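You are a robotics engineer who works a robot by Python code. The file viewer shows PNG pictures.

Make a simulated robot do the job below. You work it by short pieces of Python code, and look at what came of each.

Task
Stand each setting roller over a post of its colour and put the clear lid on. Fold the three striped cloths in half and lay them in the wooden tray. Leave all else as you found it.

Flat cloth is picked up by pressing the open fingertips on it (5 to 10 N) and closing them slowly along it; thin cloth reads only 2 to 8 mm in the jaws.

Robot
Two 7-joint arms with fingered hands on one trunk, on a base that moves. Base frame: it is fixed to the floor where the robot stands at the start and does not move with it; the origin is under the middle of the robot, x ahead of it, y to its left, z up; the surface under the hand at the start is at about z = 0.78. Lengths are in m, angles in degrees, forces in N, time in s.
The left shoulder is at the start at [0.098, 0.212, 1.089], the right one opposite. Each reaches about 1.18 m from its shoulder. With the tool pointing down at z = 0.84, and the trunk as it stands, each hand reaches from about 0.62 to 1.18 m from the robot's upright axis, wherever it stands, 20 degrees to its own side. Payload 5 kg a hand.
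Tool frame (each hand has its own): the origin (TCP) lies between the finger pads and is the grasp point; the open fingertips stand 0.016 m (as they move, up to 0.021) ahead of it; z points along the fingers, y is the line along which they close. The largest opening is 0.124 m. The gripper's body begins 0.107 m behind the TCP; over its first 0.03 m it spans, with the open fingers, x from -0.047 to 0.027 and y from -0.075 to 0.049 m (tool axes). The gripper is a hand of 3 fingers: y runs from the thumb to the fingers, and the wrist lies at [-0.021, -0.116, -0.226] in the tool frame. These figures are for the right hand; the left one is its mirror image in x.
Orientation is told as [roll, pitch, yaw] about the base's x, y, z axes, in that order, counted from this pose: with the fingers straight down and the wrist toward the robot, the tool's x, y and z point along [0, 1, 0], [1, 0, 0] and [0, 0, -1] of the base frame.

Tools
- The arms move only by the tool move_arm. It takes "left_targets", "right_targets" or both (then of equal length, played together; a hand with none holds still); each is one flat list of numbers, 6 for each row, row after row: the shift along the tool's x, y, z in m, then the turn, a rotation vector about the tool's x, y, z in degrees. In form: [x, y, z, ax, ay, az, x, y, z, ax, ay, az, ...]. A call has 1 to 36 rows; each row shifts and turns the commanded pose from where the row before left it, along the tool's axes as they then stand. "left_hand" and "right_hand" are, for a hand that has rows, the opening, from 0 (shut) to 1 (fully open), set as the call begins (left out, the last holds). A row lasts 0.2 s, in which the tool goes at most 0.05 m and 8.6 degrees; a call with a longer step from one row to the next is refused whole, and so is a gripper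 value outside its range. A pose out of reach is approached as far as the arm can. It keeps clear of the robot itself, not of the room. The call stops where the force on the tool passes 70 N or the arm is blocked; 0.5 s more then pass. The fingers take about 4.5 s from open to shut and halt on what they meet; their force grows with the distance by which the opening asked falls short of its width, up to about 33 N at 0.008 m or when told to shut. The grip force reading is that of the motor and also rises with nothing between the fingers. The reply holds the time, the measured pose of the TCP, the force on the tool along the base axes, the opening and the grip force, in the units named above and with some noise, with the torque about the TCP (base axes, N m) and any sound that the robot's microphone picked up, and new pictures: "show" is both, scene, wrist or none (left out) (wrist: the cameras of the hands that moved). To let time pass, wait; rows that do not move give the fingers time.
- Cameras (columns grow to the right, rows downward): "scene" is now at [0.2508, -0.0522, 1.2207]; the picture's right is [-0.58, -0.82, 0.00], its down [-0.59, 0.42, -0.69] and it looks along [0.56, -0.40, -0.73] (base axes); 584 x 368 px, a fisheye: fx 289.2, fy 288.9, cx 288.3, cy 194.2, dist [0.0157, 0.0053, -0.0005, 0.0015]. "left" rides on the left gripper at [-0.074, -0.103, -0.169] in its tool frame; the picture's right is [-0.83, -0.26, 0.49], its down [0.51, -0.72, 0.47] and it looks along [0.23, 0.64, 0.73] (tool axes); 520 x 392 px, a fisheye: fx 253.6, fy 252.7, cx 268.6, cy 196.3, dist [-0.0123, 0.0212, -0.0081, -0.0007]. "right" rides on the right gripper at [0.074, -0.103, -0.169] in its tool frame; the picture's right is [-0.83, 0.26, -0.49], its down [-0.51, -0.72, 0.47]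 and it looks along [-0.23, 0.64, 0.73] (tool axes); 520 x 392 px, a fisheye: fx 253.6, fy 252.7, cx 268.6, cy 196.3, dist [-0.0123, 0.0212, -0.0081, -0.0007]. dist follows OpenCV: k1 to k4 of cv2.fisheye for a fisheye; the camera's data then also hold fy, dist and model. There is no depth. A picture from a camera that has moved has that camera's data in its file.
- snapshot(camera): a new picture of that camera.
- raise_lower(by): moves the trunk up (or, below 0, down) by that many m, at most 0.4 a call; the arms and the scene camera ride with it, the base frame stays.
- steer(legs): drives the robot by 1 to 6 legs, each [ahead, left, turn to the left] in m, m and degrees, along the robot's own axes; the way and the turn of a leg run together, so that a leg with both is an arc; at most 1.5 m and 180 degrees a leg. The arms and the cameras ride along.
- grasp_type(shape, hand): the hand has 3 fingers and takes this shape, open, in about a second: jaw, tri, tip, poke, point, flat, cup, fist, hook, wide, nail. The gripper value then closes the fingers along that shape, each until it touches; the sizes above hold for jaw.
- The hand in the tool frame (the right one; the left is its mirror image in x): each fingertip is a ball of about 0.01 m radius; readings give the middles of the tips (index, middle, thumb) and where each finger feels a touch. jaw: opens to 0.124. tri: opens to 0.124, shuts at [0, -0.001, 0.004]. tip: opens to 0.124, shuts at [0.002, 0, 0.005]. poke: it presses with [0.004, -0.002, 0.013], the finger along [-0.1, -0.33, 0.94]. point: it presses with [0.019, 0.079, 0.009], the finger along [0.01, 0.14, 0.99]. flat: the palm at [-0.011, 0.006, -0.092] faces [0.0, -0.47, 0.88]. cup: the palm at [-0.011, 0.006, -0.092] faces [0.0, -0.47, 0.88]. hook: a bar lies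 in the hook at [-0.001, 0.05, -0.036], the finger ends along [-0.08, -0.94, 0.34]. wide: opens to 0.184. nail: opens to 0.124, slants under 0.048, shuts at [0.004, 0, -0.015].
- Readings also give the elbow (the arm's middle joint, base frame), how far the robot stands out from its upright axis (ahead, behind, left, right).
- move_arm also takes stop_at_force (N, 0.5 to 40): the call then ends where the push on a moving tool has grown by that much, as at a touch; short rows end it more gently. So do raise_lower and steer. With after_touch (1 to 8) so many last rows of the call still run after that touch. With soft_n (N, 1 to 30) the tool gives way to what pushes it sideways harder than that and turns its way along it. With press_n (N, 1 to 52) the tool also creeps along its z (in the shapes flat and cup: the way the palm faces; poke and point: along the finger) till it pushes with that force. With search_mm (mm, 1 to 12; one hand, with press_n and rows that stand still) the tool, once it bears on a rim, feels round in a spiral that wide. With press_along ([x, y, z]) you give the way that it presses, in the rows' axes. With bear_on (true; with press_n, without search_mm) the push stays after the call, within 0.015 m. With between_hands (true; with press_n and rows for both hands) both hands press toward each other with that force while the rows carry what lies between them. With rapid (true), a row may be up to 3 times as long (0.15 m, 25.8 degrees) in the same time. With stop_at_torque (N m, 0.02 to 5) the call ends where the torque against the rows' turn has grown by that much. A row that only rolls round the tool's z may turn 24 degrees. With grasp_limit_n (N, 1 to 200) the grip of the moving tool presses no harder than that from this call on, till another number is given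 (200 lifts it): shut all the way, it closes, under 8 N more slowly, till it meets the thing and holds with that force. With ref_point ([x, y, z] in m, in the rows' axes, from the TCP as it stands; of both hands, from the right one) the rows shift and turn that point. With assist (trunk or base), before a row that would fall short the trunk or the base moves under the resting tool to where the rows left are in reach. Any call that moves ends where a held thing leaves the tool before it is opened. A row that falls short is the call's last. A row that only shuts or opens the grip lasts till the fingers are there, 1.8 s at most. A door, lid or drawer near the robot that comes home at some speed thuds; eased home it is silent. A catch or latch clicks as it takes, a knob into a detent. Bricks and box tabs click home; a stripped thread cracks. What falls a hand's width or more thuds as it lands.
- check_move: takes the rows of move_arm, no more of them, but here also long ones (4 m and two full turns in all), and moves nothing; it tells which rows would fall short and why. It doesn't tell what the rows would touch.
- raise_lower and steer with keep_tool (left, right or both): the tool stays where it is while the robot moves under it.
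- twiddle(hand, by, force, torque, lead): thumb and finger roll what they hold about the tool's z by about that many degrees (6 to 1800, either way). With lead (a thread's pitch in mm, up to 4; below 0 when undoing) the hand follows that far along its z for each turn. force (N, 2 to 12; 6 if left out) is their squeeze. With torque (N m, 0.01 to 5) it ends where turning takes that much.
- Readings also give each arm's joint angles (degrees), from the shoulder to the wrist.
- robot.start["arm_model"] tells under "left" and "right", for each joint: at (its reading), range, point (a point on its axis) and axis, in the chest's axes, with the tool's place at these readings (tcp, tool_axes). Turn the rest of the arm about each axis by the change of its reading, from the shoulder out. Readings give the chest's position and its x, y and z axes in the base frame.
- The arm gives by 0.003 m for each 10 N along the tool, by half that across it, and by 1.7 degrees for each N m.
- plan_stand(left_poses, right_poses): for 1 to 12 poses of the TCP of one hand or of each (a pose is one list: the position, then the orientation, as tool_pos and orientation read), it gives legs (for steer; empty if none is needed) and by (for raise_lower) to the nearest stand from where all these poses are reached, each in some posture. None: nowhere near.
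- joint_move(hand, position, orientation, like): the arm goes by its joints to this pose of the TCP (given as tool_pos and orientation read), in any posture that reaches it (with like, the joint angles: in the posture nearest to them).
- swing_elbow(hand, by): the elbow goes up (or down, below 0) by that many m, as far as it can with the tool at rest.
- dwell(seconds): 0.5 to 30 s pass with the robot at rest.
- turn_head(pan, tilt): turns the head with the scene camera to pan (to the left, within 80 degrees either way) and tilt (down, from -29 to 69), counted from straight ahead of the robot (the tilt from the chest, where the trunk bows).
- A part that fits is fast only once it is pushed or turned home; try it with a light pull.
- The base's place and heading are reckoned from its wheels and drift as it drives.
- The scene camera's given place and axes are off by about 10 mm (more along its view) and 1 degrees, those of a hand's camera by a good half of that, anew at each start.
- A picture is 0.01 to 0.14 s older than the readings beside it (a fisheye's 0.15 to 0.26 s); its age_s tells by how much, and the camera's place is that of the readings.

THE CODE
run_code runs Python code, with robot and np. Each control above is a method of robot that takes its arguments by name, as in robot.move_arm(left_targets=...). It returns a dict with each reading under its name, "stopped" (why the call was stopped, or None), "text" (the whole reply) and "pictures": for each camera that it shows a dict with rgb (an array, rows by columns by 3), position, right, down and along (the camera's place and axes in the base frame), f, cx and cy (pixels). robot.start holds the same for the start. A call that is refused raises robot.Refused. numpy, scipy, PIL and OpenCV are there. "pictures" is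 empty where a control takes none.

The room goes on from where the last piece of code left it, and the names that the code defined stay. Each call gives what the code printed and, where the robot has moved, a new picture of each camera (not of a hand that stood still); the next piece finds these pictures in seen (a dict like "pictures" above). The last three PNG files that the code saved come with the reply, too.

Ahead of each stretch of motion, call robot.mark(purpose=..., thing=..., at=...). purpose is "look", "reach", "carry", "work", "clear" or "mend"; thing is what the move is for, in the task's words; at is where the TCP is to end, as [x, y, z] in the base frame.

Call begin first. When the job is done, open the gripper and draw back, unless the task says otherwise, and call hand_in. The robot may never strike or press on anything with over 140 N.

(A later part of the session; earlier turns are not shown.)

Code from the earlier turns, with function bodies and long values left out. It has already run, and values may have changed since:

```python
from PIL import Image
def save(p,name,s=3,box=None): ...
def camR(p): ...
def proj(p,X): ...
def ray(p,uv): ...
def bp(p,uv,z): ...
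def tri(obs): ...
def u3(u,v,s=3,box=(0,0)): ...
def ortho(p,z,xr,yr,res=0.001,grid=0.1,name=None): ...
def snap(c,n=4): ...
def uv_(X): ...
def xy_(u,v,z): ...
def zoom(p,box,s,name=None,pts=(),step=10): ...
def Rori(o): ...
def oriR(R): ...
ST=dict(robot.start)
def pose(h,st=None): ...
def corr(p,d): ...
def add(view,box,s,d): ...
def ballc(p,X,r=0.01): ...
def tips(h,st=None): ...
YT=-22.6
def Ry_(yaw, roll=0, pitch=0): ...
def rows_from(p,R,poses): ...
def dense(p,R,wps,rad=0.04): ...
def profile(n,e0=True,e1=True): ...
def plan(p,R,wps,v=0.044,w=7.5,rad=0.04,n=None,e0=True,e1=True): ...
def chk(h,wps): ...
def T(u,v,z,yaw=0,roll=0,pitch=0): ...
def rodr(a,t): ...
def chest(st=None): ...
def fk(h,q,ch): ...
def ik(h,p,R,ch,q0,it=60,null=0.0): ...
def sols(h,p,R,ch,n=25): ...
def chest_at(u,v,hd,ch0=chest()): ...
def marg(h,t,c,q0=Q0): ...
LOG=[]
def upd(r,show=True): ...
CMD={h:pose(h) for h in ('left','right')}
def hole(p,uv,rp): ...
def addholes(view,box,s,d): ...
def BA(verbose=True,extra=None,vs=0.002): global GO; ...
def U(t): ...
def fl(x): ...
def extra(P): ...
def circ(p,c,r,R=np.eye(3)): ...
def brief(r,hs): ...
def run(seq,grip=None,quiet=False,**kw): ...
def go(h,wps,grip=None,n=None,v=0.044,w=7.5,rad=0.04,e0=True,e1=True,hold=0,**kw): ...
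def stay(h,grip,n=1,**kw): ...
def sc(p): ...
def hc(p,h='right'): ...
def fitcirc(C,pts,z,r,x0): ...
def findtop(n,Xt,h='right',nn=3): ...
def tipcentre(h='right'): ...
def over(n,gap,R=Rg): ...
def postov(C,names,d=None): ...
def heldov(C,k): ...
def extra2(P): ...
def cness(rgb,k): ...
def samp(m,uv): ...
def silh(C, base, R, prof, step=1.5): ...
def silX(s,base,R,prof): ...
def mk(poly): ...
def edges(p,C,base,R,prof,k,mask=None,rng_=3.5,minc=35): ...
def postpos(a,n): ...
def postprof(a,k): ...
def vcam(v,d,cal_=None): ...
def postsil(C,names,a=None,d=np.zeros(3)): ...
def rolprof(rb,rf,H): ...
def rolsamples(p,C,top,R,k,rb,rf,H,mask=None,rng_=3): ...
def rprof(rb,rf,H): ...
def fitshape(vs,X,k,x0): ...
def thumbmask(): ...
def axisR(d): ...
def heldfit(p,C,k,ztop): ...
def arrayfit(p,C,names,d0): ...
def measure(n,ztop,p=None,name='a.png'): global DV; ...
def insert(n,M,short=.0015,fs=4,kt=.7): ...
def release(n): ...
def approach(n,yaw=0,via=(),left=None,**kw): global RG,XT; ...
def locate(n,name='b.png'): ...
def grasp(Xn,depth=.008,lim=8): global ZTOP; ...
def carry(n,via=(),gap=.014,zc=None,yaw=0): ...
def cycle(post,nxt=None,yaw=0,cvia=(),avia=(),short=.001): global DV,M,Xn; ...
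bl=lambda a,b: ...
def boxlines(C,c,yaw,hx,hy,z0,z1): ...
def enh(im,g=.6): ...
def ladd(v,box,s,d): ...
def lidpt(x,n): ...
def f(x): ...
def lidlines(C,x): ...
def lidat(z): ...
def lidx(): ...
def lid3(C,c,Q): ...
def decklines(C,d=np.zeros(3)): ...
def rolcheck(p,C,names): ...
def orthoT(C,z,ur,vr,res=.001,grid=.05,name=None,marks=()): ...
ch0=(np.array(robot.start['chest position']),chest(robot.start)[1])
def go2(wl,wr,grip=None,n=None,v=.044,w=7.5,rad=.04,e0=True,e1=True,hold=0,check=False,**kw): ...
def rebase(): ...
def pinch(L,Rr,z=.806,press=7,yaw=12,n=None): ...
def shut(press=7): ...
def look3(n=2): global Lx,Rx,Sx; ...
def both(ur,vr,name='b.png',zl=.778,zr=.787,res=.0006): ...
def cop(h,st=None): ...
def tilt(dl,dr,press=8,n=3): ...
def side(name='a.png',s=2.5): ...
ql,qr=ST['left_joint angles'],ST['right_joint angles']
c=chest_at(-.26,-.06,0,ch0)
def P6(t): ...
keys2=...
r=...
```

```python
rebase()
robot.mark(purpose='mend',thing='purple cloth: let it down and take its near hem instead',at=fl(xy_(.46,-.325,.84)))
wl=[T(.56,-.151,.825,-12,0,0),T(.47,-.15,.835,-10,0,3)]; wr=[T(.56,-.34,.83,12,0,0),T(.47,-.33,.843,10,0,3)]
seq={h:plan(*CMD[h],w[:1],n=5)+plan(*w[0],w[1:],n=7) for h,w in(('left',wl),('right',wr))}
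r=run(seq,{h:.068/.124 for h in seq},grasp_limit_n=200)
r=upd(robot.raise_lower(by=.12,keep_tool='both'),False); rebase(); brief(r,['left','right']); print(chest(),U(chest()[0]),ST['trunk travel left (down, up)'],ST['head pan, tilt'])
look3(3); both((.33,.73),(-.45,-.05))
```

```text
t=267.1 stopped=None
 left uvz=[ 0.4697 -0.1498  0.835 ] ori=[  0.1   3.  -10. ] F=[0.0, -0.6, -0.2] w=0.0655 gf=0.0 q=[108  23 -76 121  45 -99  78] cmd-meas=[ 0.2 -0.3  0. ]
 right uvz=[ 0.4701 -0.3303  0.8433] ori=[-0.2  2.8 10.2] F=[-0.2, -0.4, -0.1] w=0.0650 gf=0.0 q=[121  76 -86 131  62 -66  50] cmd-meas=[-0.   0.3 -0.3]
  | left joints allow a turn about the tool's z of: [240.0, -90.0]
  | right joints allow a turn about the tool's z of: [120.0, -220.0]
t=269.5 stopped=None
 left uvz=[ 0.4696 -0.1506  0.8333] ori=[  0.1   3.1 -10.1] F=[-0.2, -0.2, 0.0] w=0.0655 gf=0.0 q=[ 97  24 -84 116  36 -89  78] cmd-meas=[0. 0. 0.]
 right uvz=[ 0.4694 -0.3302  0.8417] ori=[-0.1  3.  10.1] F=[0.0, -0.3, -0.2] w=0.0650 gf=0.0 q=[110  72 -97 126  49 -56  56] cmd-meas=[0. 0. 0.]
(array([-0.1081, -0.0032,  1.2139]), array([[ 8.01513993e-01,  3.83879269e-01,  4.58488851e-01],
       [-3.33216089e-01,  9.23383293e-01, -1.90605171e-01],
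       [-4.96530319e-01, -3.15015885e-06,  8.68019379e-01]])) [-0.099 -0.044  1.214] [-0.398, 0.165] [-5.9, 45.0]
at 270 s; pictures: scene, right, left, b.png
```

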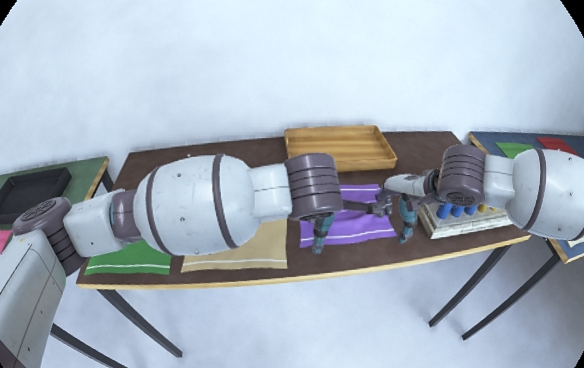

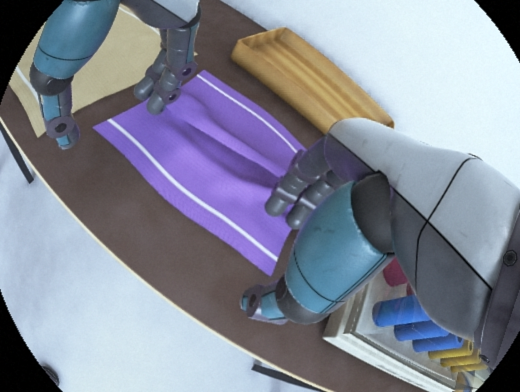

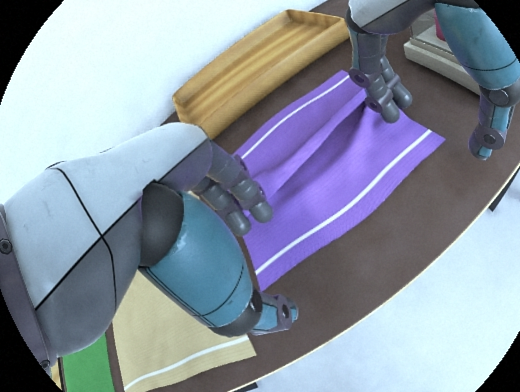

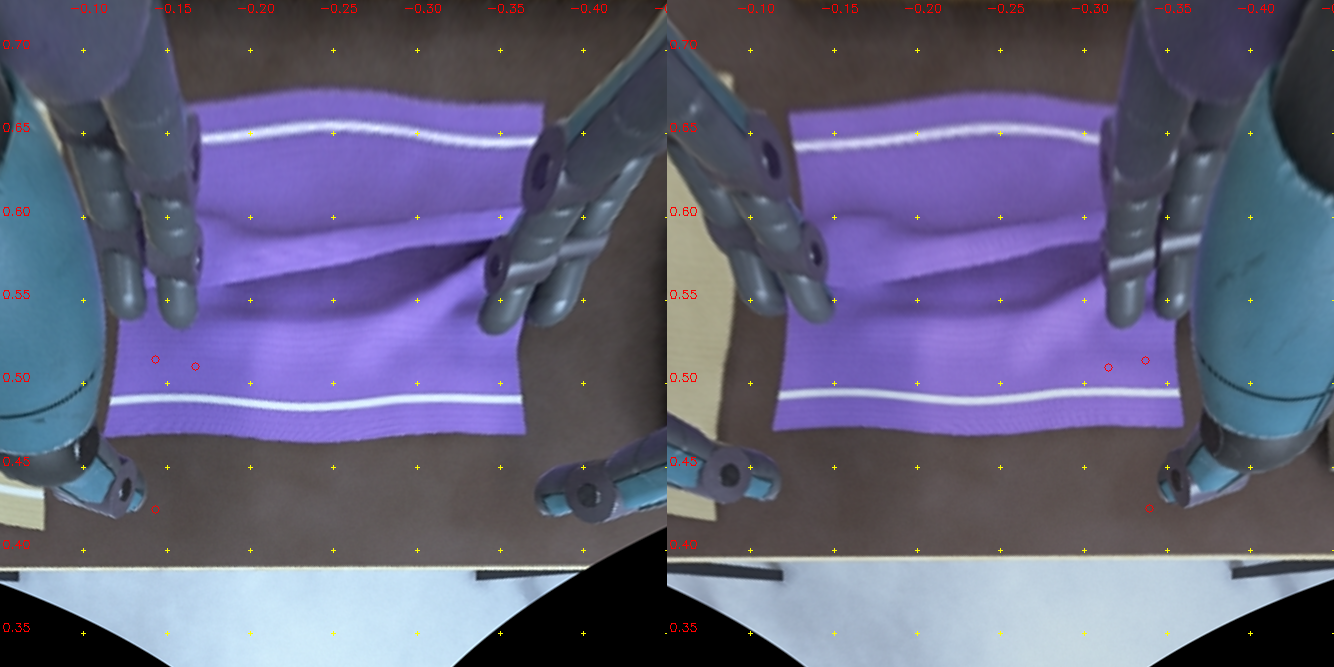

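```python
ql,qr=ST['left_joint angles'],ST['right_joint angles']; c0=chest()
for du in (0,-.04,-.08):
  for dz in (0,.08):
    c=(c0[0]+xy_(du-dz*.25,0,dz),c0[1]); o={}
    for n,(uu,vv,z,pt) in dict(g=(.39,.325,.78,-40),b=(.39,.047,.78,-40),bU=(.45,.047,.9,-30),p=(.39,-.24,.78,-40),pU=(.45,-.24,.9,-30),gH=(.66,.32,1.08,-30),bH=(.66,.04,1.08,-30),tH=(.76,-.288,1.07,-30),tL=(.9,-.288,.92,-30),tE=(.79,-.288,.825,-10)).items():
        o[n]=(marg('left',T(uu,vv+.095,z,-10,0,pt),c,ql),marg('right',T(uu,vv-.095,z,10,0,pt),c,qr))
    print(du,dz,o)
go2([T(.41,-.145,.83,-10,0,3),T(.41,-.145,.77,-10,0,-40),T(.39,-.145,.785,-10,0,-40),T(.46,-.145,.92,-10,0,-30),T(.66,-.17,1.08,-10,0,-30),T(.9,-.19,.92,-10,0,-30),T(.79,-.19,.825,-10,0,-10)],
    [T(.41,-.335,.83,10,0,3),T(.41,-.335,.77,10,0,-40),T(.39,-.335,.785,10,0,-40),T(.46,-.335,.92,10,0,-30),T(.66,-.36,1.08,10,0,-30),T(.9,-.38,.92,10,0,-30),T(.79,-.38,.825,10,0,-10)],check=True,rad=0);
```

```text
0 0 {'g': (23, 28), 'b': (7, 11), 'bU': (2, 6), 'p': (17, 11), 'pU': (13, 5), 'gH': (39, 29), 'bH': (26, 29), 'tH': (38, 47), 'tL': (28, 64), 'tE': (31, 67)}
0 0.08 {'g': (22, 29), 'b': (18, 21), 'bU': (10, 13), 'p': (27, 21), 'pU': (20, 13), 'gH': (42, 28), 'bH': (30, 32), 'tH': (38, 51), 'tL': (23, 54), 'tE': (27, 65)}
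-0.04 0 {'g': (25, 28), 'b': (11, 14), 'bU': (7, 10), 'p': (21, 14), 'pU': (17, 10), 'gH': (45, 28), 'bH': (32, 35), 'tH': (36, 54), 'tL': (23, 53), 'tE': (28, 66)}
-0.04 0.08 {'g': (23, 29), 'b': (22, 25), 'bU': (14, 18), 'p': (31, 24), 'pU': (24, 17), 'gH': (49, 27), 'bH': (36, 39), 'tH': (35, 58), 'tL': (14, 28), 'tE': (22, 55)}
-0.08 0 {'g': (27, 29), 'b': (15, 18), 'bU': (12, 15), 'p': (24, 18), 'pU': (22, 15), 'gH': (51, 26), 'bH': (39, 41), 'tH': (34, 61), 'tL': (13, 39), 'tE': (22, 55)}
-0.08 0.08 {'g': (24, 29), 'b': (26, 28), 'bU': (19, 23), 'p': (34, 28), 'pU': (29, 22), 'gH': (55, 26), 'bH': (43, 45), 'tH': (32, 65), 'tL': (-37, 9), 'tE': (13, 42)}
every row is in reach
left fingertips at the last pose, as now bent (base frame): [[0.689, -0.509, 0.829], [0.702, -0.488, 0.83], [0.621, -0.455, 0.815]]
right fingertips at the last pose, as now bent (base frame): [[0.628, -0.656, 0.828], [0.622, -0.68, 0.828], [0.541, -0.646, 0.814]]
at 270 s; pictures: scene
```

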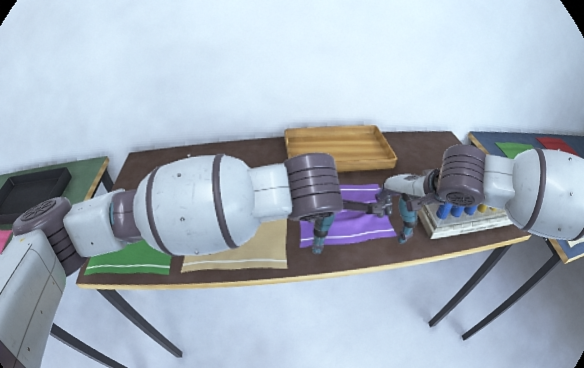

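```python
SG={'left':1,'right':-1}; YW=10
def Fpt(h,w=None):
    if w is None: return np.mean(ST[h+'_fingertips'][:2],0)
    return np.array([SG[h]*.0038,w/2+.0098,.005])
def atF(h,u,v,z,pitch,w=None):
    R=Ry_(YT-SG[h]*YW,0,pitch); return (xy_(u,v,z)-R@Fpt(h,w),R)
def Fnow(h):
    P,R=pose(h); return uv_(P+R@Fpt(h))
def Tnow(h):
    P,R=pose(h); return uv_(P+R@np.array(ST[h+'_fingertips'][2]))
def down(pitch): return [0.,float(np.sin(np.radians(pitch))),float(np.cos(np.radians(pitch)))]
print(Ry_(0,0,-40)@down(-40))
def st2():
    for h in CMD: print(h,'F',Fnow(h).round(4),'thumb',Tnow(h).round(4),'force uvz',uv_(ST[h+'_ft_force']).round(1),ST[h+'_fingertips'])
UE={'left':.3905,'right':.396}; ZF={'left':.788,'right':.797}; VF={'left':-.149,'right':-.325}
robot.mark(purpose='reach',thing='near hem of the purple cloth',at=fl(atF('right',.509,VF['right'],.797,3)[0]))
go2([atF('left',.505,VF['left'],ZF['left']+.006,3)],[atF('right',.509,VF['right'],ZF['right']+.006,3)],n=4,quiet=True)
r=run({h:[CMD[h]]*7 for h in CMD},press_n=4); st2()
for h in CMD: ZF[h]=Fnow(h)[2]
if min(ST[h+'_ft_force'][2] for h in CMD)>1.5:
    robot.mark(purpose='work',thing='draw the purple cloth to the table edge',at=fl(atF('right',UE['right']+.052,VF['right'],.797,-40)[0]))
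    seq={}
    for h in CMD:
        u0=Fnow(h)[0]; z=ZF[h]; ps=[atF(h,u,VF[h],z,3) for u in np.linspace(u0,UE[h]+.066,8)[1:]]
        ps+=[atF(h,UE[h]+.066-.012*t,VF[h],z,3-43*t) for t in np.linspace(0,1,11)[1:]]; seq[h]=ps+[ps[-1]]*2
    r=run(seq,press_n=4,press_along=down(-15)); st2()
look3(3); both((.33,.73),(-.45,-.05),zl=Fnow('left')[2]-.011,zr=Fnow('right')[2]-.011); side()
```

```text
[ 3.35786793e-17  0.00000000e+00 -1.00000000e+00]
t=272.6 stopped=None
 left uvz=[ 0.4625 -0.1444  0.7954] ori=[  0.2   2.6 -10.1] F=[-0.2, -0.1, 4.0] w=0.0683 gf=0.0 q=[ 94  25 -86 116  32 -87  79] cmd-meas=[0. 0. 0.]
 right uvz=[ 0.4667 -0.3288  0.8037] ori=[-0.2  2.6 10.1] F=[-0.2, -1.0, 3.3] w=0.0675 gf=0.1 q=[106  72 -98 125  44 -54  59] cmd-meas=[0. 0. 0.]
  | left_mean force: [-0.01, -0.4, 1.49]
  | right_mean force: [-0.07, -0.77, 1.27]
  | left joints allow a turn about the tool's z of: [240.0, -90.0]
  | right joints allow a turn about the tool's z of: [120.0, -220.0]
left F [ 0.5053 -0.1486  0.7885] thumb [ 0.4174 -0.137   0.7933] force uvz [-0.1 -0.2  4. ] [[-0.0092, 0.0435, 0.0051], [0.0159, 0.0427, 0.0049], [-0.0006, -0.0456, 0.0042]]
right F [ 0.5099 -0.325   0.7971] thumb [ 0.4223 -0.3378  0.8015] force uvz [ 0.2 -1.   3.3] [[0.008, 0.0426, 0.0049], [-0.0156, 0.0443, 0.0044], [-0.0011, -0.0451, 0.0043]]
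t=277.0 stopped=None
 left uvz=[ 0.408  -0.1462  0.7646] ori=[ -0.3 -39.6  -9.6] F=[0.7, 0.7, 1.9] w=0.0695 gf=0.1 q=[  82   26 -105  124  -32  -93   96] cmd-meas=[0. 0. 0.]
 right uvz=[ 0.4143 -0.3271  0.7708] ori=[  0.2 -39.8   9.8] F=[-1.3, 0.3, 4.1] w=0.0693 gf=0.1 q=[ 75  78 -97 131 -50 -54 117] cmd-meas=[0. 0. 0.]
  | left_mean force: [0.66, 0.69, 1.53]
  | right_mean force: [-0.65, 0.64, 3.2]
  | left joints allow a turn about the tool's z of: [130.0, -130.0]
  | right joints allow a turn about the tool's z of: [130.0, -60.0]
left F [ 0.4449 -0.1488  0.7884] thumb [ 0.3759 -0.1414  0.7323] force uvz [0.4 0.9 1.9] [[-0.0086, 0.0435, 0.0046], [0.0158, 0.0436, 0.0056], [-0.0006, -0.0456, 0.0042]]
right F [ 0.4512 -0.3248  0.7955] thumb [ 0.3831 -0.3336  0.7386] force uvz [-1.3 -0.2  4.1] [[0.0079, 0.0437, 0.0044], [-0.0159, 0.0444, 0.0046], [-0.0011, -0.0451, 0.0043]]
at 277 s; pictures: scene, right, left, b.png, a.png
```

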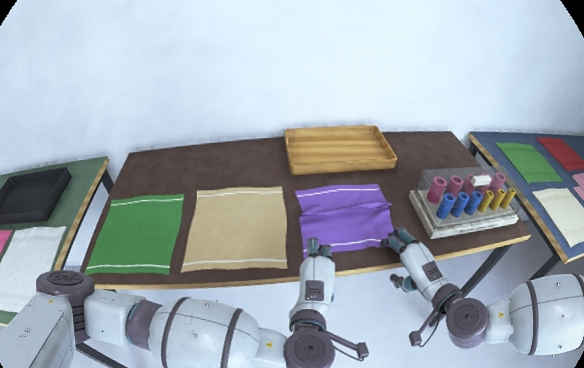

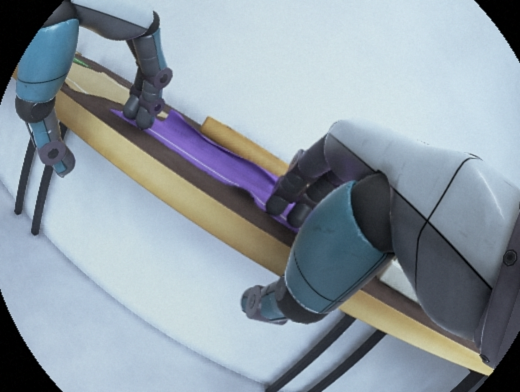

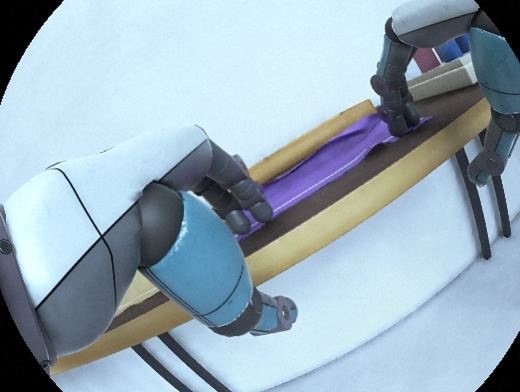

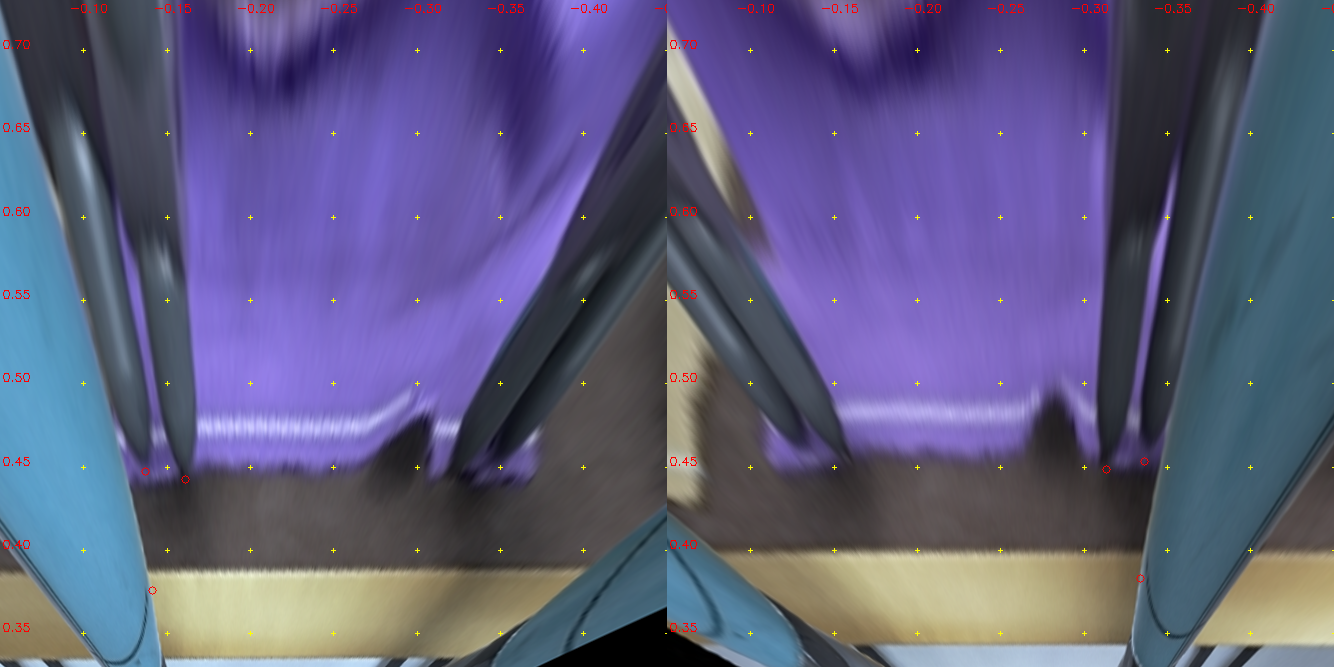

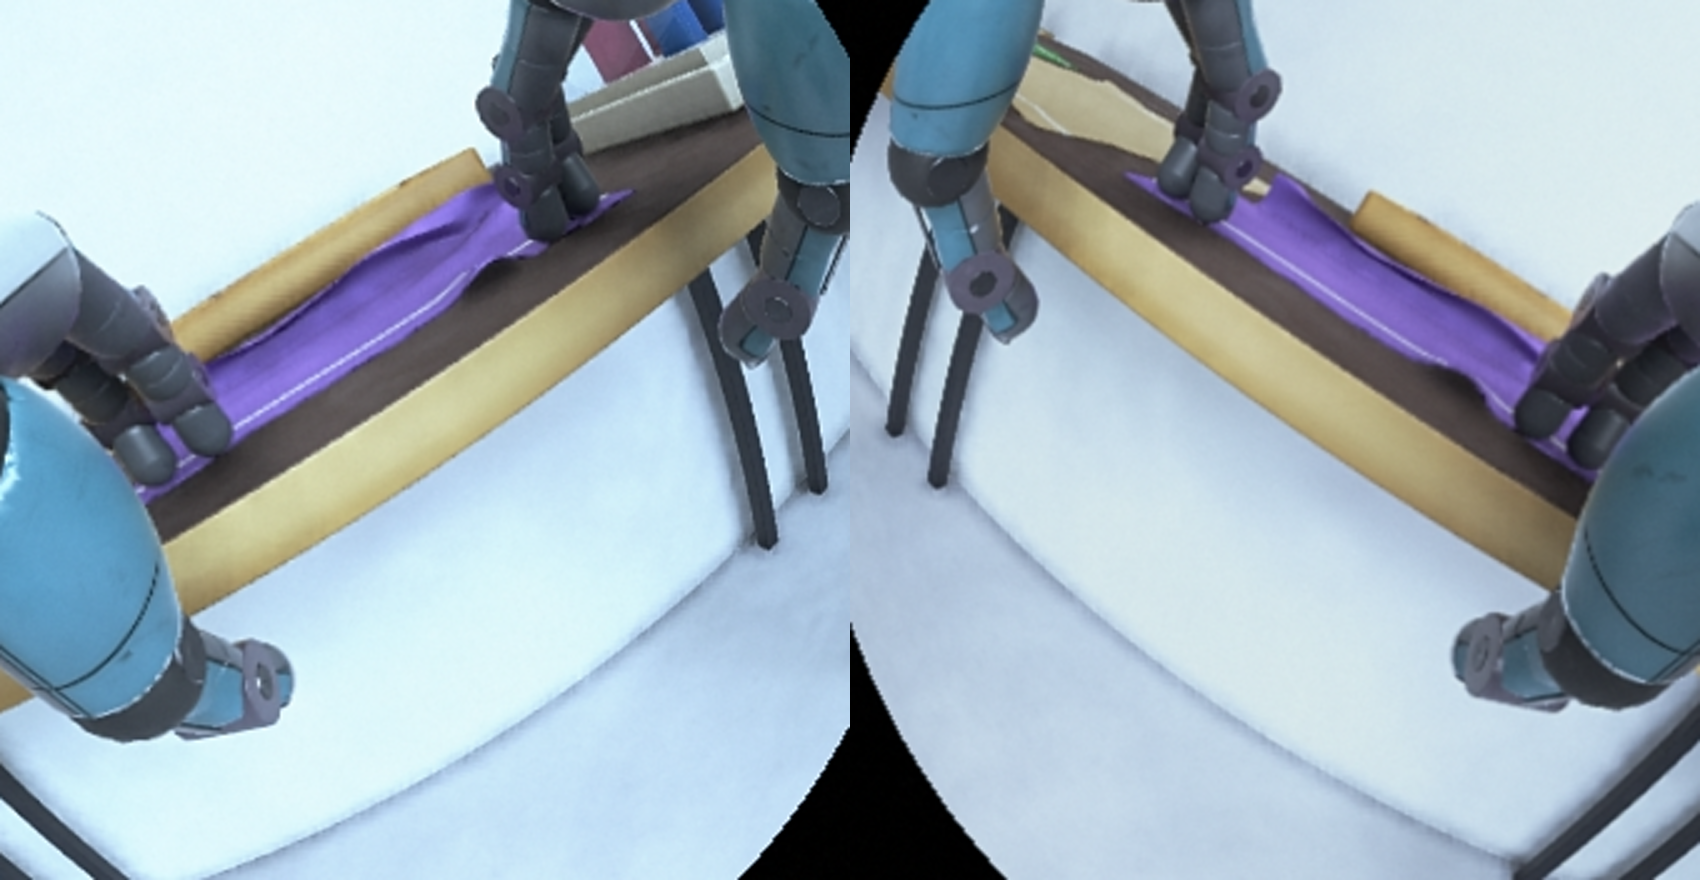

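```python
print(LOG[-1].split('\n')[0]); 
orthoT(sc(Sx),.785,(.33,.73),(-.45,-.05),res=.0005,name='a.png',marks=[uv_(t) for h in CMD for t in tips(h)]);
for h,p in (('left',Lx),('right',Rx)):
    C=hc(p,h); print(h,U(C['position']))
Image.fromarray(np.hstack([zoom(Lx,(200,170,330,280),6,pts=[ballc(hc(Lx,'left'),t,.0095) for t in tips('left')]),zoom(Rx,(200,160,330,270),6,pts=[ballc(hc(Rx),t,.0095) for t in tips('right')])])).save('b.png')
```

```text
clock: 277.0
left [ 0.218 -0.186  0.832]
right [ 0.226 -0.291  0.836]
at 277 s; pictures: a.png, b.png
```

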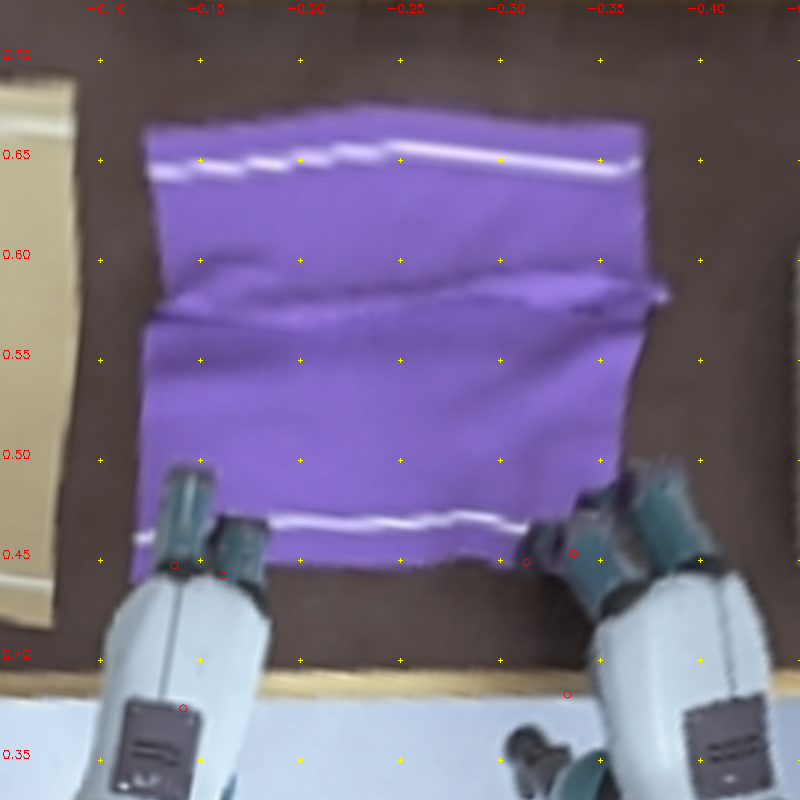

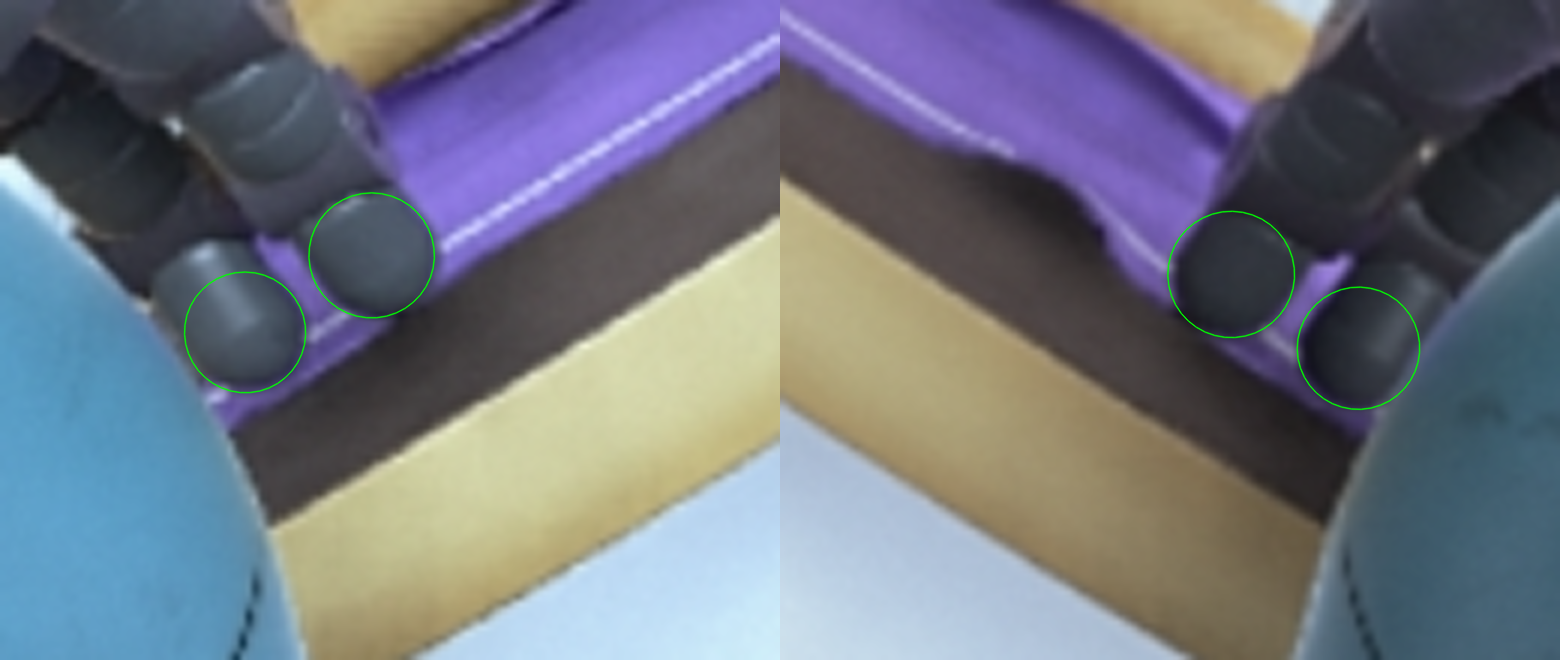

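```python
import inspect
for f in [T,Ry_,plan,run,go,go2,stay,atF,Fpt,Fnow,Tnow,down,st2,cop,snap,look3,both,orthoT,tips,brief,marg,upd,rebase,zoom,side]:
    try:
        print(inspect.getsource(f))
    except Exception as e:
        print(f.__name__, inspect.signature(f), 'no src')
print(UE,ZF,VF,SG)
look3('c0')
```

```text
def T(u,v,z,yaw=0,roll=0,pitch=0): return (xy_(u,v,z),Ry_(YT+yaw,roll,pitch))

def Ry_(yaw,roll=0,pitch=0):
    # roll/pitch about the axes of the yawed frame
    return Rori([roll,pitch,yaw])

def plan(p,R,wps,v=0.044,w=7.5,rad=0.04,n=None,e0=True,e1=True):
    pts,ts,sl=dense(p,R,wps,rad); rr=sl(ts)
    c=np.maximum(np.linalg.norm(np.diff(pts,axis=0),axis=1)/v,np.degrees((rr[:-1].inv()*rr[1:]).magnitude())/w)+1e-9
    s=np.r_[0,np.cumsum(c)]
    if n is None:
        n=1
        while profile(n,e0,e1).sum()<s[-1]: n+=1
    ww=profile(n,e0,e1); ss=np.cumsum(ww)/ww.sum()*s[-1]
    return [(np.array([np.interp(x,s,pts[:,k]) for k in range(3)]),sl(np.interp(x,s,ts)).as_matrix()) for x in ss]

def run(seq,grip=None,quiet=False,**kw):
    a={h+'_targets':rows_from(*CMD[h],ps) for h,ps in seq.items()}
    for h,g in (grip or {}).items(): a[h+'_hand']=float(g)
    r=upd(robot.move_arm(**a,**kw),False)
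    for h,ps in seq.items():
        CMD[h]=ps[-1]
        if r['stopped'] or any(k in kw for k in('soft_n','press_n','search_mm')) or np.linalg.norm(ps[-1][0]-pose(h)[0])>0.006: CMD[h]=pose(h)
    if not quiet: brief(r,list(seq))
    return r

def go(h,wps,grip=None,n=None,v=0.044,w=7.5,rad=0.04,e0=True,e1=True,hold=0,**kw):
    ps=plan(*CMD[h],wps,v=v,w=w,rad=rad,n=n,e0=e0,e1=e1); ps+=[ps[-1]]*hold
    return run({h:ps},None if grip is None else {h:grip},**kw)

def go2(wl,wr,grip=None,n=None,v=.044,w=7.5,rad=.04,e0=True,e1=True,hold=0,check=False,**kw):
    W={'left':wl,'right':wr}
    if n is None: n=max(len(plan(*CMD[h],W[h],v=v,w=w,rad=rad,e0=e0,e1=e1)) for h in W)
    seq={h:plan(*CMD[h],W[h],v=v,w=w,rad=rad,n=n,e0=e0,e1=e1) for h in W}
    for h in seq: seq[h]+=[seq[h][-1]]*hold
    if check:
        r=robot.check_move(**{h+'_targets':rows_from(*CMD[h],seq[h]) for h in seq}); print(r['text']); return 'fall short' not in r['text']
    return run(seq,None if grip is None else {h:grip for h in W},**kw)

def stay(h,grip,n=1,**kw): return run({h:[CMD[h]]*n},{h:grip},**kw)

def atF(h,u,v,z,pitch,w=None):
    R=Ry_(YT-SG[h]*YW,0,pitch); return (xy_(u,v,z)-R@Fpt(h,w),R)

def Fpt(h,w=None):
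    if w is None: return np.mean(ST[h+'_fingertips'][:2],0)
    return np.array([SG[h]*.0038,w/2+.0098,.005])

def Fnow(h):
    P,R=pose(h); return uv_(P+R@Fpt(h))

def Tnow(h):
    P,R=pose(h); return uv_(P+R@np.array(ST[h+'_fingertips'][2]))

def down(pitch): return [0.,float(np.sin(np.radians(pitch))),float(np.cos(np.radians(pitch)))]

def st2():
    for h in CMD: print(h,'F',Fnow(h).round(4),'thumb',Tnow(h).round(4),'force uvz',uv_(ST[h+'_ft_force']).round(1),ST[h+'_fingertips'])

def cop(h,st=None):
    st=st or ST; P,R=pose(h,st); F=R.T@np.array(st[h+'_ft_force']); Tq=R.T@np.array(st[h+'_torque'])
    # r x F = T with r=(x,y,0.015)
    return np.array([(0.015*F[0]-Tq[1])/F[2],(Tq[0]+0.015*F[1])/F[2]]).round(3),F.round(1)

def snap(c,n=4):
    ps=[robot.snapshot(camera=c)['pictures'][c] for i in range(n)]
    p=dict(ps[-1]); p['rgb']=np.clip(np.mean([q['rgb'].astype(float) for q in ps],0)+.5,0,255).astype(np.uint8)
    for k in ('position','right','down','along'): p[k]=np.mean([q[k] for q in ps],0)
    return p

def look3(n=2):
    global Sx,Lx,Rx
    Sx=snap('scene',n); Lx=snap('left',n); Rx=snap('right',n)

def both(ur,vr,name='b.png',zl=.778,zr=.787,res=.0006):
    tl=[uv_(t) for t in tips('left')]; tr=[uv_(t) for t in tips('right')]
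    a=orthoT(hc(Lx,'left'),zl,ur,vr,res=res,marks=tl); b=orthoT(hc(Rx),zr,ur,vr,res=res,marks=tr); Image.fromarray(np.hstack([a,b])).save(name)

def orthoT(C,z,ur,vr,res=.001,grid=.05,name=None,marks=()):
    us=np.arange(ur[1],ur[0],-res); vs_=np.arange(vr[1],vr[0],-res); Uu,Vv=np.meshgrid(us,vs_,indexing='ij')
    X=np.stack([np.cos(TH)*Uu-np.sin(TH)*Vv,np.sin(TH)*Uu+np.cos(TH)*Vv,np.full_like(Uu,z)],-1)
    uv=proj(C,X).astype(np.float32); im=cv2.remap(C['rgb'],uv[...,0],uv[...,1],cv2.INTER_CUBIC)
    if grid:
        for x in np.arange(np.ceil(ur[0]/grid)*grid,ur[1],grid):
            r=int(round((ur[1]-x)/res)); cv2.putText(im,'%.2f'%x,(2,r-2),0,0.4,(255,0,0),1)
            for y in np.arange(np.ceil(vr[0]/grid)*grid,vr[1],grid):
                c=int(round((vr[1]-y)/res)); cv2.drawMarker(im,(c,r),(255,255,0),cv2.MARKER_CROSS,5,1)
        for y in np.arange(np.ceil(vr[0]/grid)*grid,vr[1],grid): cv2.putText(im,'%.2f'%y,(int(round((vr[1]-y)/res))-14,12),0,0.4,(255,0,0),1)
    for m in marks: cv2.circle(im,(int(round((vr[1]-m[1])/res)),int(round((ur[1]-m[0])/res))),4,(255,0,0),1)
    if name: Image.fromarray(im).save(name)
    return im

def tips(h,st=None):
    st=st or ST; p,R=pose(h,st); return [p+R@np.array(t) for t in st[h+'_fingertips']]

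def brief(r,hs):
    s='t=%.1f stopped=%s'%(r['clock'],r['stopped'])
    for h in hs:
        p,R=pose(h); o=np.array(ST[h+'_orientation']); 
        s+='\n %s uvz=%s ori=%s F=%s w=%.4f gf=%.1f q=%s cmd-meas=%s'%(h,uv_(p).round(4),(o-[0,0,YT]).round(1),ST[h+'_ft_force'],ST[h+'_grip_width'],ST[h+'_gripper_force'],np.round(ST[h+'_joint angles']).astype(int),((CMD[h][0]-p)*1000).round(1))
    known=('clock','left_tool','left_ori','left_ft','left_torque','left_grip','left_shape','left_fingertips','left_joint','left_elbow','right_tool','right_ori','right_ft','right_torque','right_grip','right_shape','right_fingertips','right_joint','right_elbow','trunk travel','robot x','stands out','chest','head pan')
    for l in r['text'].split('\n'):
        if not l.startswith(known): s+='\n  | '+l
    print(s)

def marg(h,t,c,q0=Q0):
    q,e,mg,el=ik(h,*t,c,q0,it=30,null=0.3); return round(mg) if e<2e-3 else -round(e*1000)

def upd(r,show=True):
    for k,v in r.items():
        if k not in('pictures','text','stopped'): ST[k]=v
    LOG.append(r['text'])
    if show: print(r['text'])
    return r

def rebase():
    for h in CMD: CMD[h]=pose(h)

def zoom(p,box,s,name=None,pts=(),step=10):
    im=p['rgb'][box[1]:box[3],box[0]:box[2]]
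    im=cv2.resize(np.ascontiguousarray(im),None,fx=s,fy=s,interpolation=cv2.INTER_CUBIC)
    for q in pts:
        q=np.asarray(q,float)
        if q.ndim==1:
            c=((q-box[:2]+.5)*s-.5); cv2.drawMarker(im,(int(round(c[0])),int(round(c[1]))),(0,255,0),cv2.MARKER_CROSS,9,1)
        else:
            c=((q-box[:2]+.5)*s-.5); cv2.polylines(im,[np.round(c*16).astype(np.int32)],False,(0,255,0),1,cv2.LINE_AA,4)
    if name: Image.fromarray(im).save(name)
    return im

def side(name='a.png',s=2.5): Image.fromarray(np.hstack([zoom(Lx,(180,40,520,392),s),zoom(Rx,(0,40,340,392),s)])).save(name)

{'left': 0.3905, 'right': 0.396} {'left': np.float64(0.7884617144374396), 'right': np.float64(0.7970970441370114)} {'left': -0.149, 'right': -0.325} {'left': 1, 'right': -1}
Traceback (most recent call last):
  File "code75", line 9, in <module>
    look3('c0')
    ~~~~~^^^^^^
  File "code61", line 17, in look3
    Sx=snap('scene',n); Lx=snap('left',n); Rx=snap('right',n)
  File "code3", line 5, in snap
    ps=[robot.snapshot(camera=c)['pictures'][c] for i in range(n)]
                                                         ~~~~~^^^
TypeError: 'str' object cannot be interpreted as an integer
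at 277 s; pictures: none, as the robot has not moved
```

```python
look3(4)
save(Sx,'s.png') if False else Image.fromarray(zoom(Sx,(0,0,584,368),2)).save('s.png')
side('a.png',2.0)
both((0.36,0.72),(-0.42,-0.06),'b.png')
st2()
print(ST['left_ft_force'],ST['right_ft_force'])
```

```text
left F [ 0.4449 -0.1488  0.7884] thumb [ 0.3759 -0.1414  0.7323] force uvz [0.4 0.9 1.9] [[-0.0086, 0.0435, 0.0046], [0.0158, 0.0436, 0.0056], [-0.0006, -0.0456, 0.0042]]
right F [ 0.4512 -0.3248  0.7955] thumb [ 0.3831 -0.3336  0.7386] force uvz [-1.3 -0.2  4.1] [[0.0079, 0.0437, 0.0044], [-0.0159, 0.0444, 0.0046], [-0.0011, -0.0451, 0.0043]]
[0.7, 0.7, 1.9] [-1.3, 0.3, 4.1]
at 277 s; pictures: s.png, a.png, b.png
```

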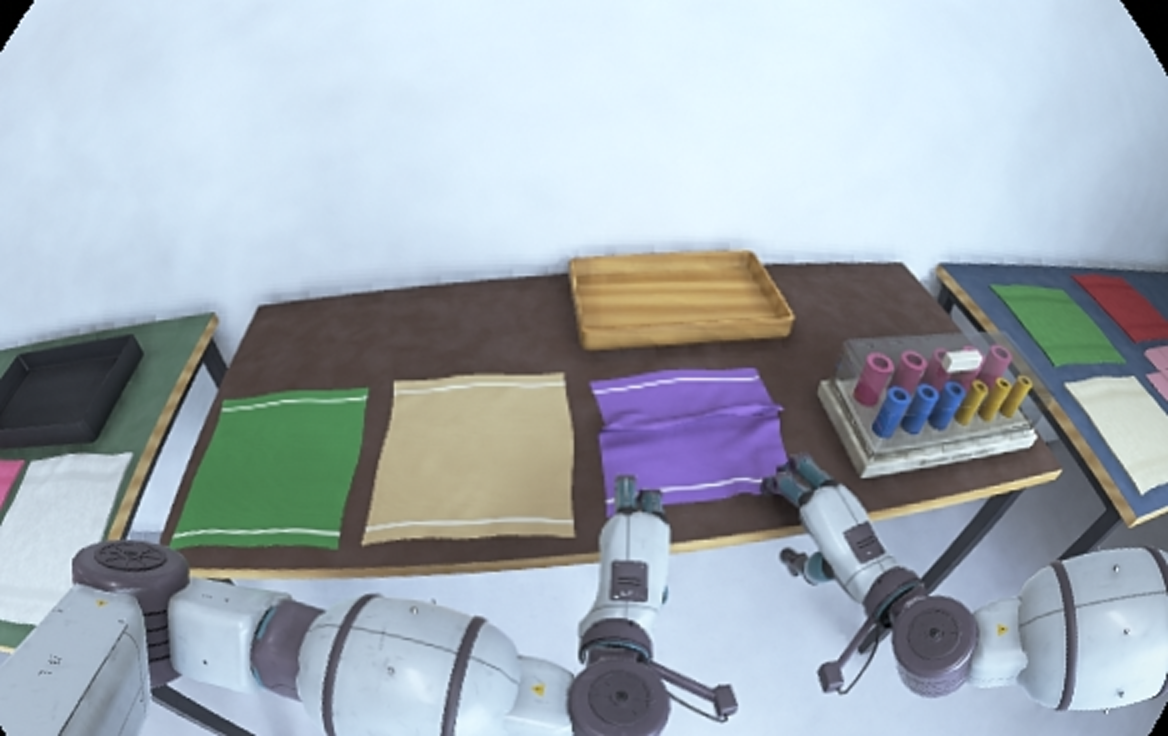

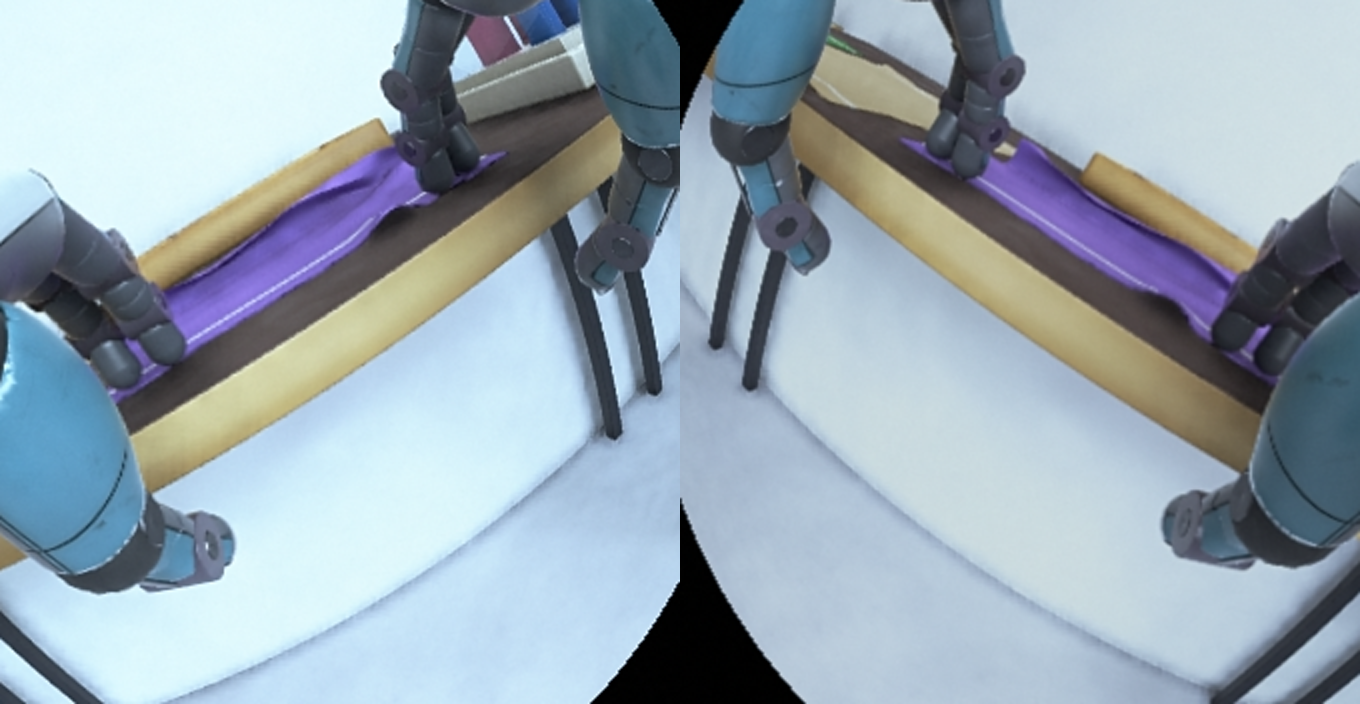

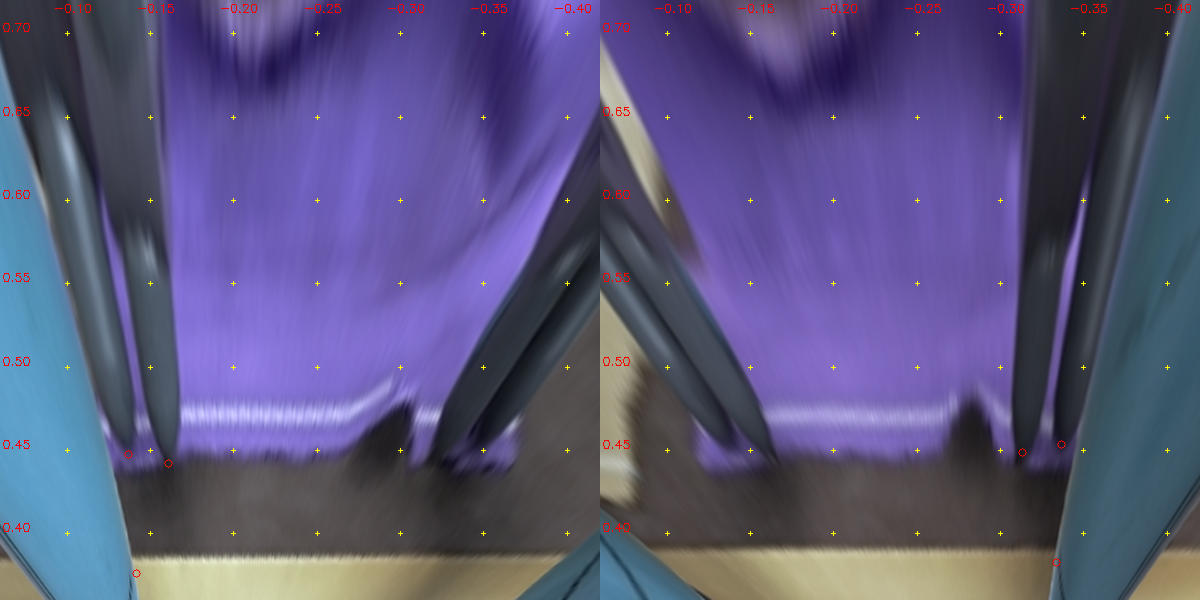

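```python
orthoT(sc(Sx),.785,(0.36,0.96),(-0.50,0.0),res=.0007,name='o.png')
def smooth(n): 
    t=np.linspace(0,1,n+1)[1:]; return t*t*(3-2*t)
def replace_seq(u1,v1,w1,n=9,lift=.014,pitch=-40,zend=.002):
    seq={}
    for h in CMD:
        F0=Fnow(h); w0=ST[h+'_grip_width']; s=smooth(n); ps=[]
        for i in range(n):
            w=min(w1,w0+0.0275*0.2*(i+1)); t=(i+1)/n
            z=F0[2]+(ZF[h]+zend-F0[2])*t+lift*np.sin(np.pi*t)**.7
            ps.append(atF(h,F0[0]+(u1[h]-F0[0])*s[i],F0[1]+(v1[h]-F0[1])*s[i],z,pitch,w))
        seq[h]=ps
    return seq
rebase()
seq=replace_seq({'left':.502,'right':.508},{'left':-.151,'right':-.334},.112)
for h in seq: print(h,[uv_(p[0]).round(3).tolist() for p in seq[h]])
print(robot.check_move(**{h+'_targets':rows_from(*CMD[h],seq[h]) for h in seq})['text'])
for h in seq: print(marg(h,seq[h][-1],chest(),np.array(ST[h+'_joint angles'])))
```

```text
left [[0.407, -0.146, 0.769], [0.411, -0.146, 0.771], [0.416, -0.146, 0.772], [0.423, -0.146, 0.771], [0.43, -0.146, 0.77], [0.437, -0.146, 0.767], [0.443, -0.145, 0.763], [0.447, -0.145, 0.758], [0.449, -0.145, 0.752]]
right [[0.414, -0.328, 0.776], [0.417, -0.329, 0.778], [0.422, -0.331, 0.779], [0.429, -0.333, 0.779], [0.437, -0.335, 0.778], [0.443, -0.337, 0.775], [0.449, -0.338, 0.771], [0.453, -0.339, 0.767], [0.455, -0.34, 0.761]]
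every row is in reach
left fingertips at the last pose, as now bent (base frame): [[0.385, -0.335, 0.776], [0.399, -0.313, 0.776], [0.332, -0.29, 0.719]]
right fingertips at the last pose, as now bent (base frame): [[0.328, -0.489, 0.783], [0.322, -0.512, 0.784], [0.259, -0.481, 0.727]]
25
18
at 277 s; pictures: scene, o.png
```

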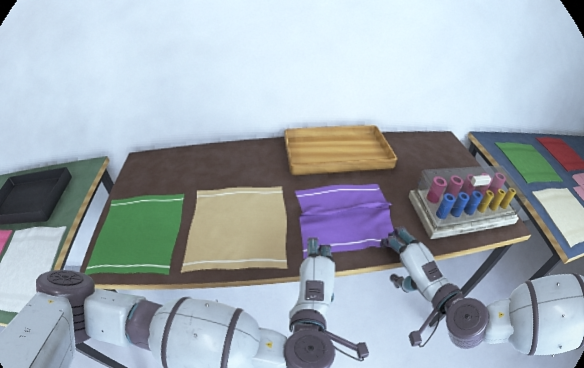

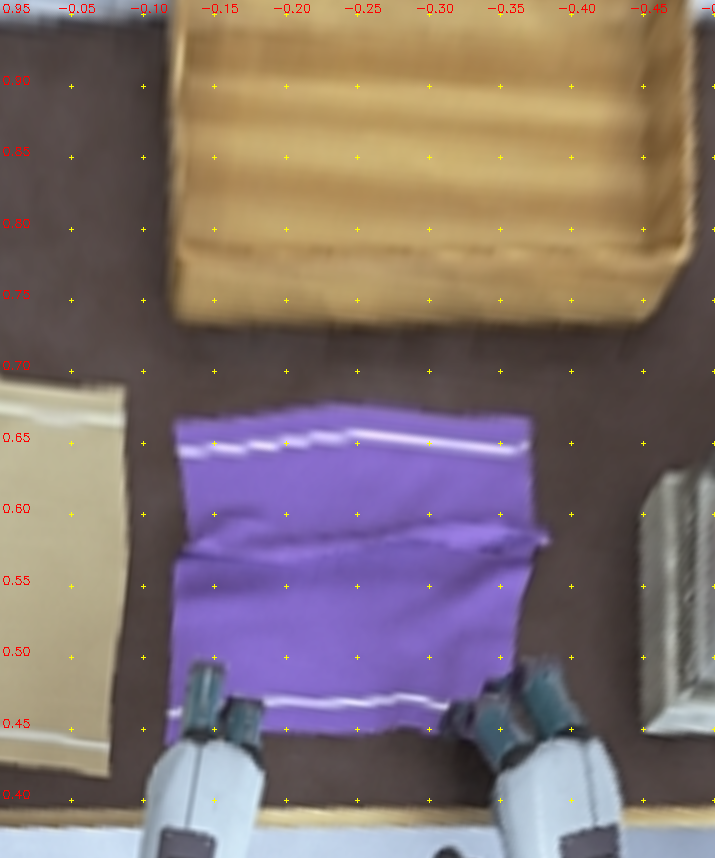

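```python
seq=replace_seq({'left':.502,'right':.508},{'left':-.151,'right':-.330},.112,zend=.001)
robot.mark(purpose='mend',thing='purple striped cloth',at=list(map(float,seq['right'][-1][0])))
r=run(seq,{h:.112/.124 for h in CMD}); st2()
```

```text
t=279.3 stopped=None
 left uvz=[ 0.4493 -0.1455  0.7502] ori=[ -0.2 -40.2  -9.7] F=[0.0, 0.5, 0.9] w=0.1135 gf=0.1 q=[  83   26 -104  119  -31  -88   98] cmd-meas=[-0.7  0.4  0.8]
 right uvz=[ 0.4554 -0.336   0.7579] ori=[  0.1 -40.    9.8] F=[0.5, 1.4, -0.5] w=0.1145 gf=0.1 q=[ 75  76 -94 125 -48 -50 118] cmd-meas=[-0.6  0.7  1.7]
  | left joints allow a turn about the tool's z of: [120.0, -140.0]
  | right joints allow a turn about the tool's z of: [140.0, -50.0]
left F [ 0.5019 -0.1509  0.7883] thumb [ 0.4015 -0.1379  0.7034] force uvz [-0.2  0.5  0.9] [[-0.0093, 0.0653, 0.0045], [0.0164, 0.0644, 0.0054], [-0.0005, -0.0672, 0.0045]]
right F [ 0.5092 -0.3293  0.796 ] thumb [ 0.4078 -0.3438  0.7121] force uvz [-0.1  1.5 -0.5] [[0.0091, 0.0666, 0.0058], [-0.0143, 0.0654, 0.0055], [0.0004, -0.0664, 0.0041]]
at 279 s; pictures: scene, right, left
```

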